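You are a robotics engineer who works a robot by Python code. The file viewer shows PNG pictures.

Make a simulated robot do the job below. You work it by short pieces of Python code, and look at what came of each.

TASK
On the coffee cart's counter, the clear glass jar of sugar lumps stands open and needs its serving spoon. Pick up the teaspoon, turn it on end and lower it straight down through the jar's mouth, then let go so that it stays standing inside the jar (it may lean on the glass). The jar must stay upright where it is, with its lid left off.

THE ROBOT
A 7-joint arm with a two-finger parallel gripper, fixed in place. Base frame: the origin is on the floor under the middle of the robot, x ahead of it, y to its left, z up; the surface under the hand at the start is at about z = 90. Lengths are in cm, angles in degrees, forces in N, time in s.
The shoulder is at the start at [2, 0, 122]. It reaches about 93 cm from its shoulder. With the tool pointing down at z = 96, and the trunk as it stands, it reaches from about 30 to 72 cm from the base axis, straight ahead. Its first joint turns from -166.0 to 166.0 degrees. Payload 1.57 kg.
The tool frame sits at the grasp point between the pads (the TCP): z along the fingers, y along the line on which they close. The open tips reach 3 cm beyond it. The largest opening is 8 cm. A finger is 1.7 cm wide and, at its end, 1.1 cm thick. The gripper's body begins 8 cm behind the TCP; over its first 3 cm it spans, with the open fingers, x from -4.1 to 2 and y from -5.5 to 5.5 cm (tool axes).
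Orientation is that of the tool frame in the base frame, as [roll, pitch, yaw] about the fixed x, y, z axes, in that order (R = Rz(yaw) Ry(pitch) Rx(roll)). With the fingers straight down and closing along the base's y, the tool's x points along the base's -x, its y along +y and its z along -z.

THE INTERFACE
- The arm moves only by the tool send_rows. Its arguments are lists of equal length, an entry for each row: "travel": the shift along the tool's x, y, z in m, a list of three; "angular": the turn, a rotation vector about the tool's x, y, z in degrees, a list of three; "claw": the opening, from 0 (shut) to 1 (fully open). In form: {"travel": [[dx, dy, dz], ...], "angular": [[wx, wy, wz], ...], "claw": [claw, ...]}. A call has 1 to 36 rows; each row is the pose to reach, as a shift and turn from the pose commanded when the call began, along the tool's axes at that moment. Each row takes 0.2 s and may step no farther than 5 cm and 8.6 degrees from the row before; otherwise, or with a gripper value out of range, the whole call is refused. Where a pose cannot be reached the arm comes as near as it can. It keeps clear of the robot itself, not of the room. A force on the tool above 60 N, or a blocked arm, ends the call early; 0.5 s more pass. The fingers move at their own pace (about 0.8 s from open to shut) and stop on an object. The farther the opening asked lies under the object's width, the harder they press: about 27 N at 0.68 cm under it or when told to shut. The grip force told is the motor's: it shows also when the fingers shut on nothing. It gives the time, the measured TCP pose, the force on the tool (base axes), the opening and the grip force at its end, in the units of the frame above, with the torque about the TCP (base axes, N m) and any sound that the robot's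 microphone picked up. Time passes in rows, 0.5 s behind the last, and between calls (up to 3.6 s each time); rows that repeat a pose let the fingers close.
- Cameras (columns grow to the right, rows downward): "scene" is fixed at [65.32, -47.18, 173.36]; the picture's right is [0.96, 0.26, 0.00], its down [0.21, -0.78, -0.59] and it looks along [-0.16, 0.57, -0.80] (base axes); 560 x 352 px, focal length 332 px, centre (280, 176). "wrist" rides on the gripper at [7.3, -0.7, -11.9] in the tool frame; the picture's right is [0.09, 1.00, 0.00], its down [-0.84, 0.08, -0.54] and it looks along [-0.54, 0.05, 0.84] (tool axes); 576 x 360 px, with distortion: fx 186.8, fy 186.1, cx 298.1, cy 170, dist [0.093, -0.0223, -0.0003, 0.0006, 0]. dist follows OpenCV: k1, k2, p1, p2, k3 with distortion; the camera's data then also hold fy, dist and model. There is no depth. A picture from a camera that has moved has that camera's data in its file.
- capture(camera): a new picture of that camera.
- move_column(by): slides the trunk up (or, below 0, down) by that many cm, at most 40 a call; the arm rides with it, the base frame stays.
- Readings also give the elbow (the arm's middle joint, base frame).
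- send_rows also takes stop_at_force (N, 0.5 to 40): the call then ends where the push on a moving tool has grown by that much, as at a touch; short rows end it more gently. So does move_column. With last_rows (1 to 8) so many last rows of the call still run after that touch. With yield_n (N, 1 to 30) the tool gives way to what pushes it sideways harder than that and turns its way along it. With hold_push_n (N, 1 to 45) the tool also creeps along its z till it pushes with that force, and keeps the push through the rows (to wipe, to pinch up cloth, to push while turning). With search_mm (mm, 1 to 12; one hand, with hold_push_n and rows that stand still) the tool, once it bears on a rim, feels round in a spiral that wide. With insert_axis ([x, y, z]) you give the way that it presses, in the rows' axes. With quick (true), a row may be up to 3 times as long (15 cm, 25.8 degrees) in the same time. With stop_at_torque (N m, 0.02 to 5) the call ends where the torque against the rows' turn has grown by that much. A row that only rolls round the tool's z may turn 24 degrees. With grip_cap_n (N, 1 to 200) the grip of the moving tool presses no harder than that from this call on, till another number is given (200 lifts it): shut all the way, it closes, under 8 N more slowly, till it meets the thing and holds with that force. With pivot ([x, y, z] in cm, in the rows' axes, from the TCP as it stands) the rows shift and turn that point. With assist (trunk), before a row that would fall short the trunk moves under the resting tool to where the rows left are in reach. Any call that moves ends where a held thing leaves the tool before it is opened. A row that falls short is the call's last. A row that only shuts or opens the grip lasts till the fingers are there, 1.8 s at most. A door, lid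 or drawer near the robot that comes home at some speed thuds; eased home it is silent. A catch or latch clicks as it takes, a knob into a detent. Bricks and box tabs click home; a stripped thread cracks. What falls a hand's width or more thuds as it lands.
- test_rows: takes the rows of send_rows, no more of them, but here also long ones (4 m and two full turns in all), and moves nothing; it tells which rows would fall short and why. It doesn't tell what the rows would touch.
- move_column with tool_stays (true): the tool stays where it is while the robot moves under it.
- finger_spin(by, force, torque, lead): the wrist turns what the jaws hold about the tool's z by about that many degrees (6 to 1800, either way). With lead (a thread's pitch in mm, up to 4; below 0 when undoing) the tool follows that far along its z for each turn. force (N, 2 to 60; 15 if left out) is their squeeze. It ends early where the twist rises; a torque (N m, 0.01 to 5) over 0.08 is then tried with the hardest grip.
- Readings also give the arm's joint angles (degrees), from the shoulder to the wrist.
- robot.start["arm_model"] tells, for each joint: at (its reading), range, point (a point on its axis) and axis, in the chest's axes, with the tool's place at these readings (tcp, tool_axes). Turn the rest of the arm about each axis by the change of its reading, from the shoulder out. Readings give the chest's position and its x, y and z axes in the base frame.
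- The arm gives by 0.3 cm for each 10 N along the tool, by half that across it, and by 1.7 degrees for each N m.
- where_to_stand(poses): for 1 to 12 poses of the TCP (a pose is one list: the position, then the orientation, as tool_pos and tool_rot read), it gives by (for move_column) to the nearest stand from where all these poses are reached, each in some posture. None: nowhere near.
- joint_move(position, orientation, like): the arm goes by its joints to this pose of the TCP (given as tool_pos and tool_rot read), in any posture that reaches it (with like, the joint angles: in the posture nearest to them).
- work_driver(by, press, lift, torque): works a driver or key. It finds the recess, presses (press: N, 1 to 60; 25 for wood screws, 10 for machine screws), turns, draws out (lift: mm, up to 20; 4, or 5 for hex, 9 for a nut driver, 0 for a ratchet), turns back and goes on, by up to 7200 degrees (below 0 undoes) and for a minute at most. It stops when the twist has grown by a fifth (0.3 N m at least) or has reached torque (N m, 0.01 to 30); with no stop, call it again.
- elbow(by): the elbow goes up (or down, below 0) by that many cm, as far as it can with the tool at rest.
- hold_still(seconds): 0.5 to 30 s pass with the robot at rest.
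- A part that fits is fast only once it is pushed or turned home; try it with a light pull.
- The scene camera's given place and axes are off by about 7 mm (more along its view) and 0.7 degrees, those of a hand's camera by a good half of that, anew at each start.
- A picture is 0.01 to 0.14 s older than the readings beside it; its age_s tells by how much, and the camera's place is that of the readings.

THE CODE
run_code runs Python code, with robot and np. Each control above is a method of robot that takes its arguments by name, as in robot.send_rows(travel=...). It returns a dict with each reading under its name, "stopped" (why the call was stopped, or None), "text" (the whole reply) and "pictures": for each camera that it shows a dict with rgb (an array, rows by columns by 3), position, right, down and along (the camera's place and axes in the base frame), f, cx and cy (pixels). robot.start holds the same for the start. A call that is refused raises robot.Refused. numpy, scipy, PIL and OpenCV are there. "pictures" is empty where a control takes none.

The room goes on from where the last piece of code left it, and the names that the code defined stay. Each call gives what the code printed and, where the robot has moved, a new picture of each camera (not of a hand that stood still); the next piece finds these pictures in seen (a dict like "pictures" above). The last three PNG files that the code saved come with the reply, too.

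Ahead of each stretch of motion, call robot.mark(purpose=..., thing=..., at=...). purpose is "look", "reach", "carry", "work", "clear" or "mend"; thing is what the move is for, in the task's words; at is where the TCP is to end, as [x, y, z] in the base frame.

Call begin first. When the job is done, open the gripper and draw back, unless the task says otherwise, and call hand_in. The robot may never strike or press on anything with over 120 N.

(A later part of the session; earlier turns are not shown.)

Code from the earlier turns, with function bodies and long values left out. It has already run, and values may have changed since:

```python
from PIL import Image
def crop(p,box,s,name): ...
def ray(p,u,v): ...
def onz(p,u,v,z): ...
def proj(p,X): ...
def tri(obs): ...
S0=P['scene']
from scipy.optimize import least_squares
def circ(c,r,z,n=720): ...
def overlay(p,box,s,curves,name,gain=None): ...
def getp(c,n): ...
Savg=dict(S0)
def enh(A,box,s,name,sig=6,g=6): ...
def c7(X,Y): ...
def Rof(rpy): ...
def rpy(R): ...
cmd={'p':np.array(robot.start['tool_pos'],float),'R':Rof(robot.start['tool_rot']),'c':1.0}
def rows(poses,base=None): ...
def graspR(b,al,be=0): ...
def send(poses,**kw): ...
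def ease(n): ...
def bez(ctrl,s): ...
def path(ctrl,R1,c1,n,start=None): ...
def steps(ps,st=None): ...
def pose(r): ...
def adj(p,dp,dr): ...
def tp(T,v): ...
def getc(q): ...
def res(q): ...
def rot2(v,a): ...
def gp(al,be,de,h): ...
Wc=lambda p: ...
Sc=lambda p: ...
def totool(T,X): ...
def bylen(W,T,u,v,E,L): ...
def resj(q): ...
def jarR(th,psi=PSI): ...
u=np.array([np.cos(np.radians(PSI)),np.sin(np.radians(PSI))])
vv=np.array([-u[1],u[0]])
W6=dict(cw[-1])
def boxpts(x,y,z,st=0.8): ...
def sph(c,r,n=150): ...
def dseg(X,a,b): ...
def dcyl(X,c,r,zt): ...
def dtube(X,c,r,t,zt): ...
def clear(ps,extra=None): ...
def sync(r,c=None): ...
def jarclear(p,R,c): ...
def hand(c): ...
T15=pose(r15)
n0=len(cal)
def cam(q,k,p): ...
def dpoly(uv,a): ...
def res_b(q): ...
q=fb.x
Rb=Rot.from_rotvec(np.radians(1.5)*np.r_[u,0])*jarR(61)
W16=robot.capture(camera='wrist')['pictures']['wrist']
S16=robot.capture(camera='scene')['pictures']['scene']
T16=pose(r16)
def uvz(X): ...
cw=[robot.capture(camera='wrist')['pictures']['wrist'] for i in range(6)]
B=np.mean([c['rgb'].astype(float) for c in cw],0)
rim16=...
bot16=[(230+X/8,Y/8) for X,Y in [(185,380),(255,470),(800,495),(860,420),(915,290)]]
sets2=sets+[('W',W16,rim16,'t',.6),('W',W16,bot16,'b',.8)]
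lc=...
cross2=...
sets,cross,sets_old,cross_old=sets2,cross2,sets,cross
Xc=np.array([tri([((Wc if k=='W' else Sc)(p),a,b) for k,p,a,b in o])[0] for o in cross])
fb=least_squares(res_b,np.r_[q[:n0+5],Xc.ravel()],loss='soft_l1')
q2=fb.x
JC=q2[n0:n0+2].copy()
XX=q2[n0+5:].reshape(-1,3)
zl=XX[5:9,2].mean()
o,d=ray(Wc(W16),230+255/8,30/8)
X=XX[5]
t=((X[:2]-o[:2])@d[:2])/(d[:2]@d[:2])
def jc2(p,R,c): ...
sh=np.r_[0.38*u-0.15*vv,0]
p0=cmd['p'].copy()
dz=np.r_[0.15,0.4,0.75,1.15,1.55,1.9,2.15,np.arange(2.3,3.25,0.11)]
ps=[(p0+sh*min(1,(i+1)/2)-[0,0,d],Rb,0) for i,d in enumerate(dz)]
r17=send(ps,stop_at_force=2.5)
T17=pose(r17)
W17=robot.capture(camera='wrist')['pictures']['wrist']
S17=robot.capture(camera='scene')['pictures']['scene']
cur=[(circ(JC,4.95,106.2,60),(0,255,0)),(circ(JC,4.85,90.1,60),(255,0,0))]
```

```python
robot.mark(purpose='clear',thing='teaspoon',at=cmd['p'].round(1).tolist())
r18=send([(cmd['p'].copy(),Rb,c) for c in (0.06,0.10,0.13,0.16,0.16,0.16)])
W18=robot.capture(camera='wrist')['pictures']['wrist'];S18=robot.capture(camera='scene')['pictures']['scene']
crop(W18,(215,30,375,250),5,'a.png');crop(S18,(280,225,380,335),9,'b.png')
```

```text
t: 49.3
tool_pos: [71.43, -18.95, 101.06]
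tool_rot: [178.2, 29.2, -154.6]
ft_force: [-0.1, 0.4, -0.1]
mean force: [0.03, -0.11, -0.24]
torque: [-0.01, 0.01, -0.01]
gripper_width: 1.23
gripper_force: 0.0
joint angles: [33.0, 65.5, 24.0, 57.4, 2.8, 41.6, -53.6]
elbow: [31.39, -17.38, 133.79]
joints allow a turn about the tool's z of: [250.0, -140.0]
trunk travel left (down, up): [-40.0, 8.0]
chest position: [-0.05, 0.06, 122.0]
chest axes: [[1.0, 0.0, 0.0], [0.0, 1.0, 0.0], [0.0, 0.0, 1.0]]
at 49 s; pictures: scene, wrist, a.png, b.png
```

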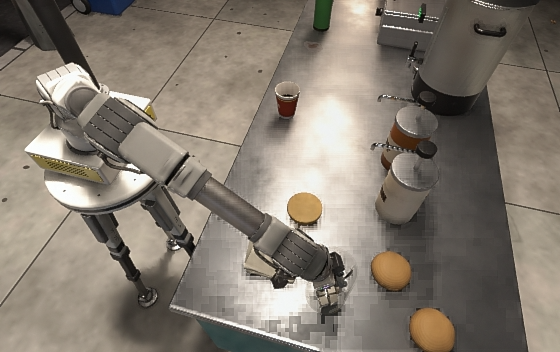

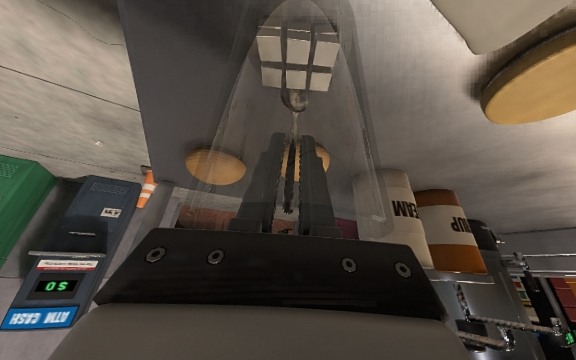

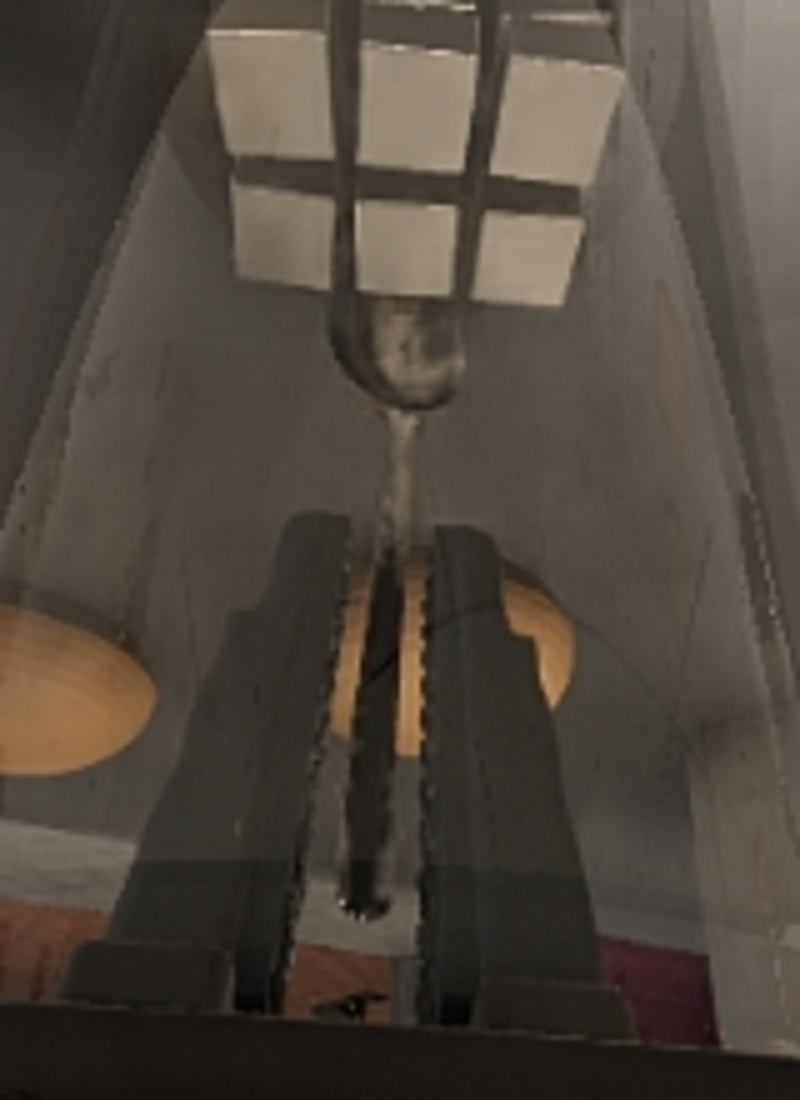

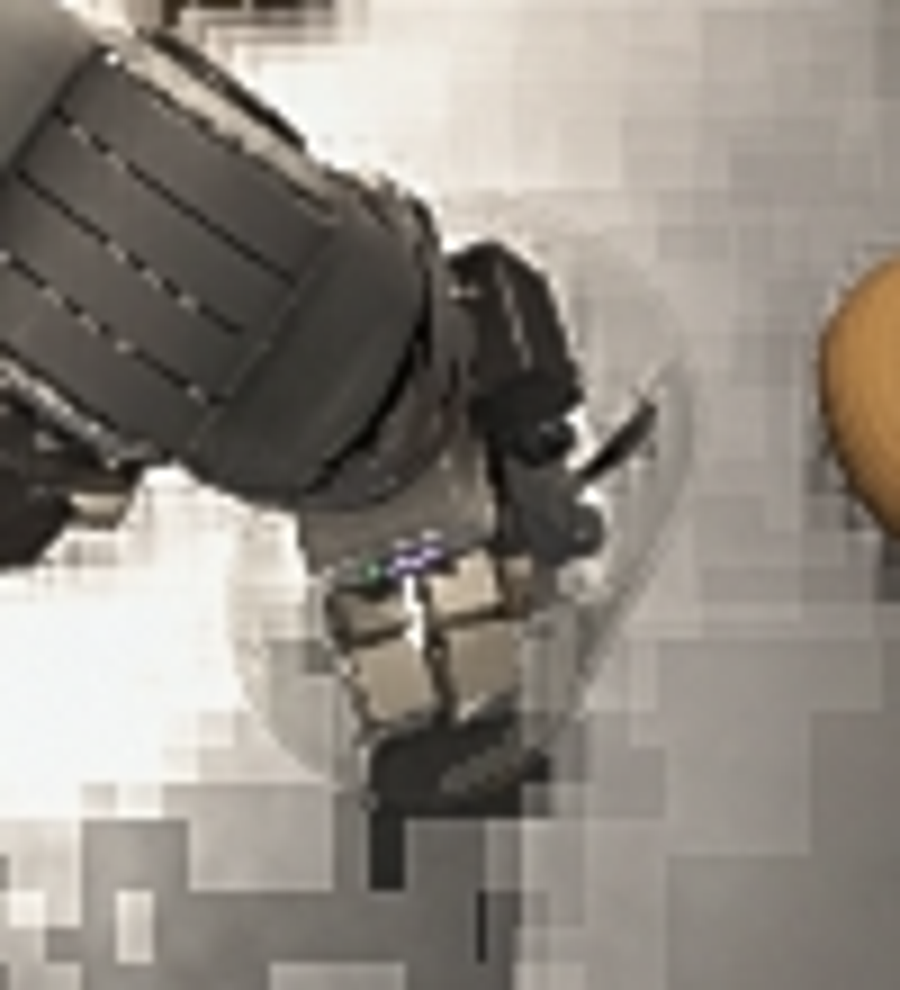

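```python
c0=cmd['p'].copy();U=np.r_[u,0]
endp=c0-11*U+[0,0,18]
ps=path([c0-1.8*U+[0,0,5.5],c0-3.5*U+[0,0,15],endp],Rb,0.16,16)
out=[];k=0
for p,R,c in ps:
    if (p+R.apply(hand(.16)))[:,2].min()>108: k+=1
    out.append((p,R,min(1,0.16+0.17*k)))
print(steps(out),[(round(float(dtube(p+R.apply(hand(c)),JC,4.8,.17,106.2).min()),1),round(c,2)) for p,R,c in out])
tr=robot.test_rows(**rows(out))['text'];print(tr);assert 'every row' in tr
robot.mark(purpose='clear',thing='teaspoon',at=endp.round(1).tolist())
r19=send(out)
W19=robot.capture(camera='wrist')['pictures']['wrist'];S19=robot.capture(camera='scene')['pictures']['scene']
crop(W19,(230,0,370,150),7,'a.png');crop(S19,(280,225,380,335),9,'b.png')
```

```text
(np.float64(2.2133782150651267), np.float64(0.0)) [(0.5, 0.16), (0.6, 0.16), (0.8, 0.16), (1.1, 0.16), (1.5, 0.16), (1.9, 0.16), (2.4, 0.16), (2.6, 0.33), (3.9, 0.5), (5.5, 0.67), (7.0, 0.84), (8.2, 1), (9.3, 1), (10.0, 1), (10.5, 1), (10.6, 1)]
every row is in reach
t: 52.8
tool_pos: [61.66, -23.64, 119.09]
tool_rot: [178.0, 29.2, -154.9]
ft_force: [-0.3, -0.6, 0.9]
torque: [0.02, -0.03, -0.02]
gripper_width: 7.96
gripper_force: 0.0
joint angles: [46.8, 41.2, 28.2, 73.3, 7.5, 52.7, -56.8]
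elbow: [21.4, -17.62, 147.0]
joints allow a turn about the tool's z of: [250.0, -150.0]
trunk travel left (down, up): [-40.0, 8.0]
chest position: [-0.06, 0.06, 122.0]
chest axes: [[1.0, 0.0, 0.0001], [0.0, 1.0, 0.0], [-0.0001, 0.0, 1.0]]
at 53 s; pictures: scene, wrist, a.png, b.png
```

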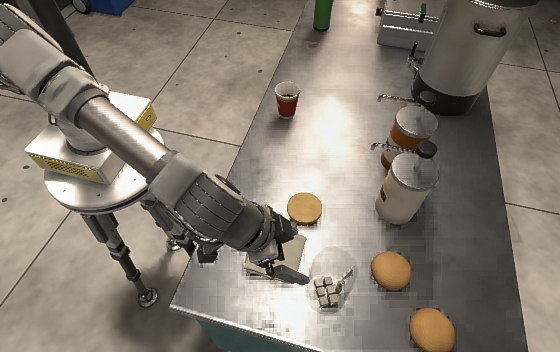

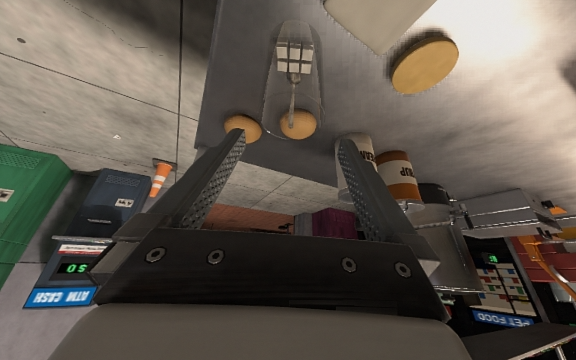

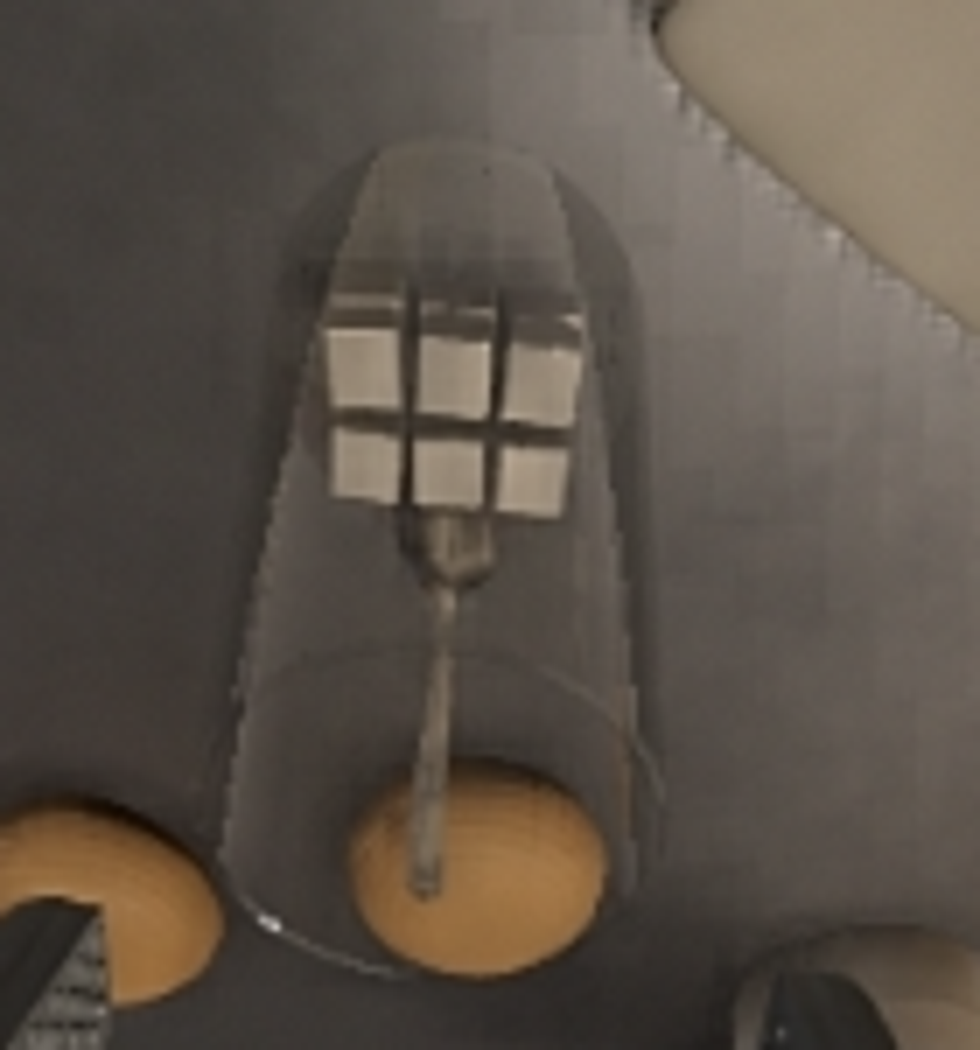

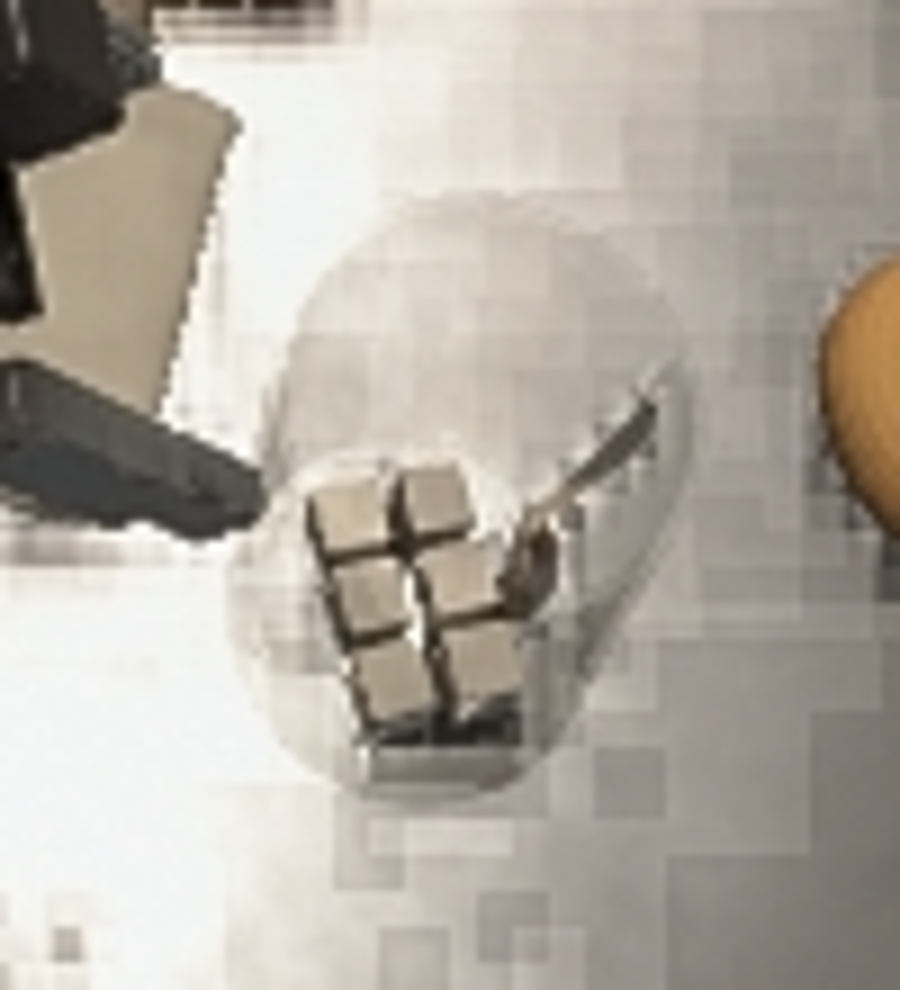

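```python
En,e=tri([(Wc(W19),230+425/7,897/7),(Sc(S19),280+650/9,225+403/9)]);Jn,e2=tri([(Wc(W19),230+450/7,590/7),(Sc(S19),280+537/9,225+515/9)])
print(uvz(En),e,uvz(Jn),e2,'lean',np.degrees(np.arccos((En-Jn)[2]/np.linalg.norm(En-Jn))))
Sf=robot.capture(camera='scene')['pictures']['scene']
a=np.hstack([Savg['rgb'][60:352,230:480],Sf['rgb'][60:352,230:480]]);Image.fromarray(a).resize((1500,876),Image.BICUBIC).save('a.png')
```

```text
[  4.43   0.05 103.93] [0.04, 0.04] [ 3.15  0.47 94.64] [0.23, 0.23] lean 8.220636780054301
at 53 s; pictures: a.png
```

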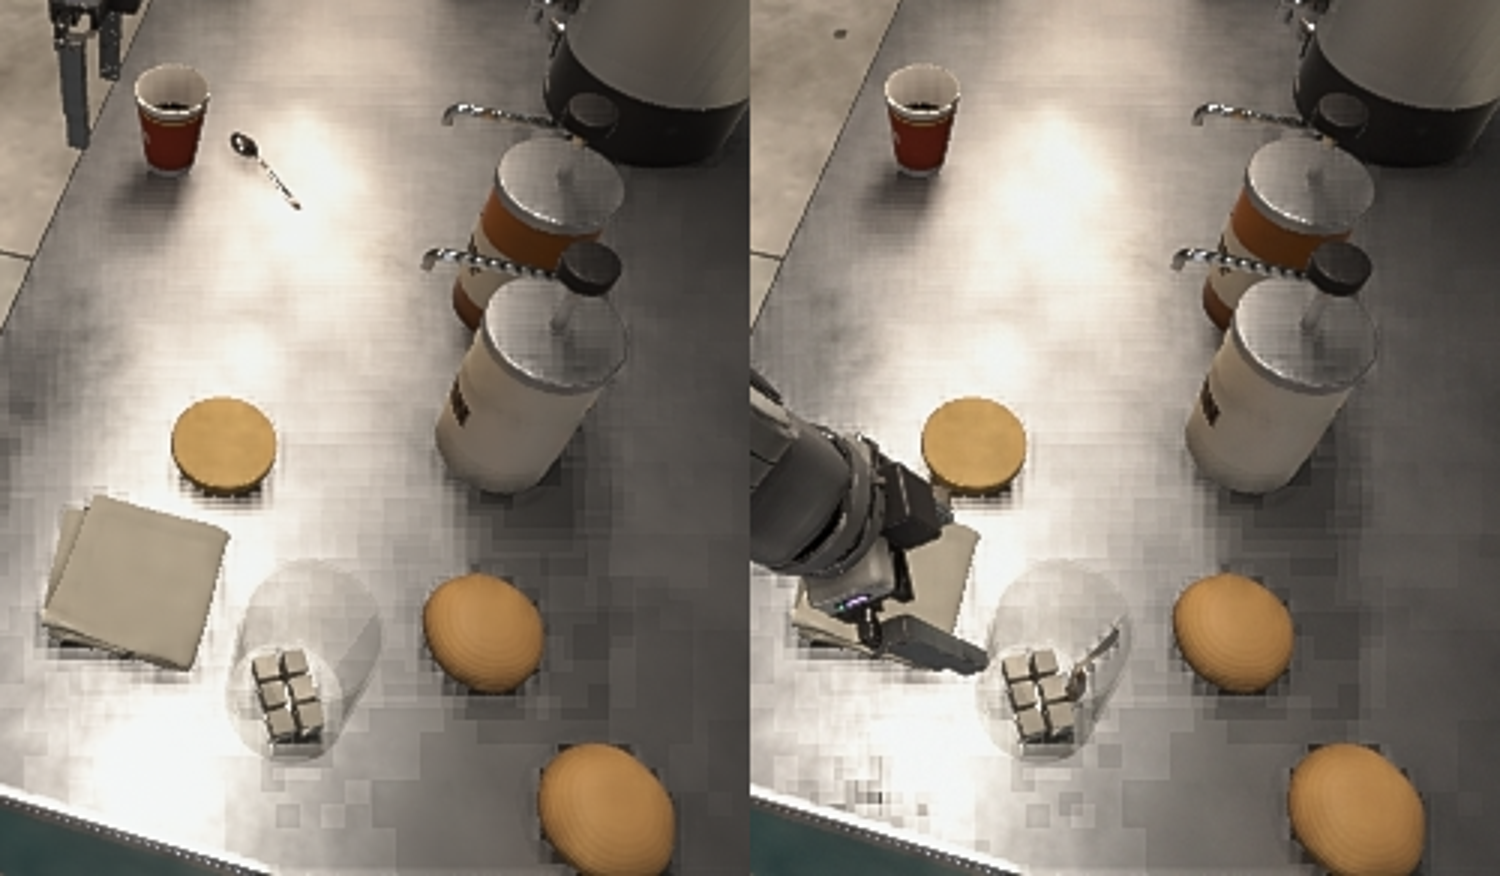

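Request:
hand_in()

```text
Handed in.
```

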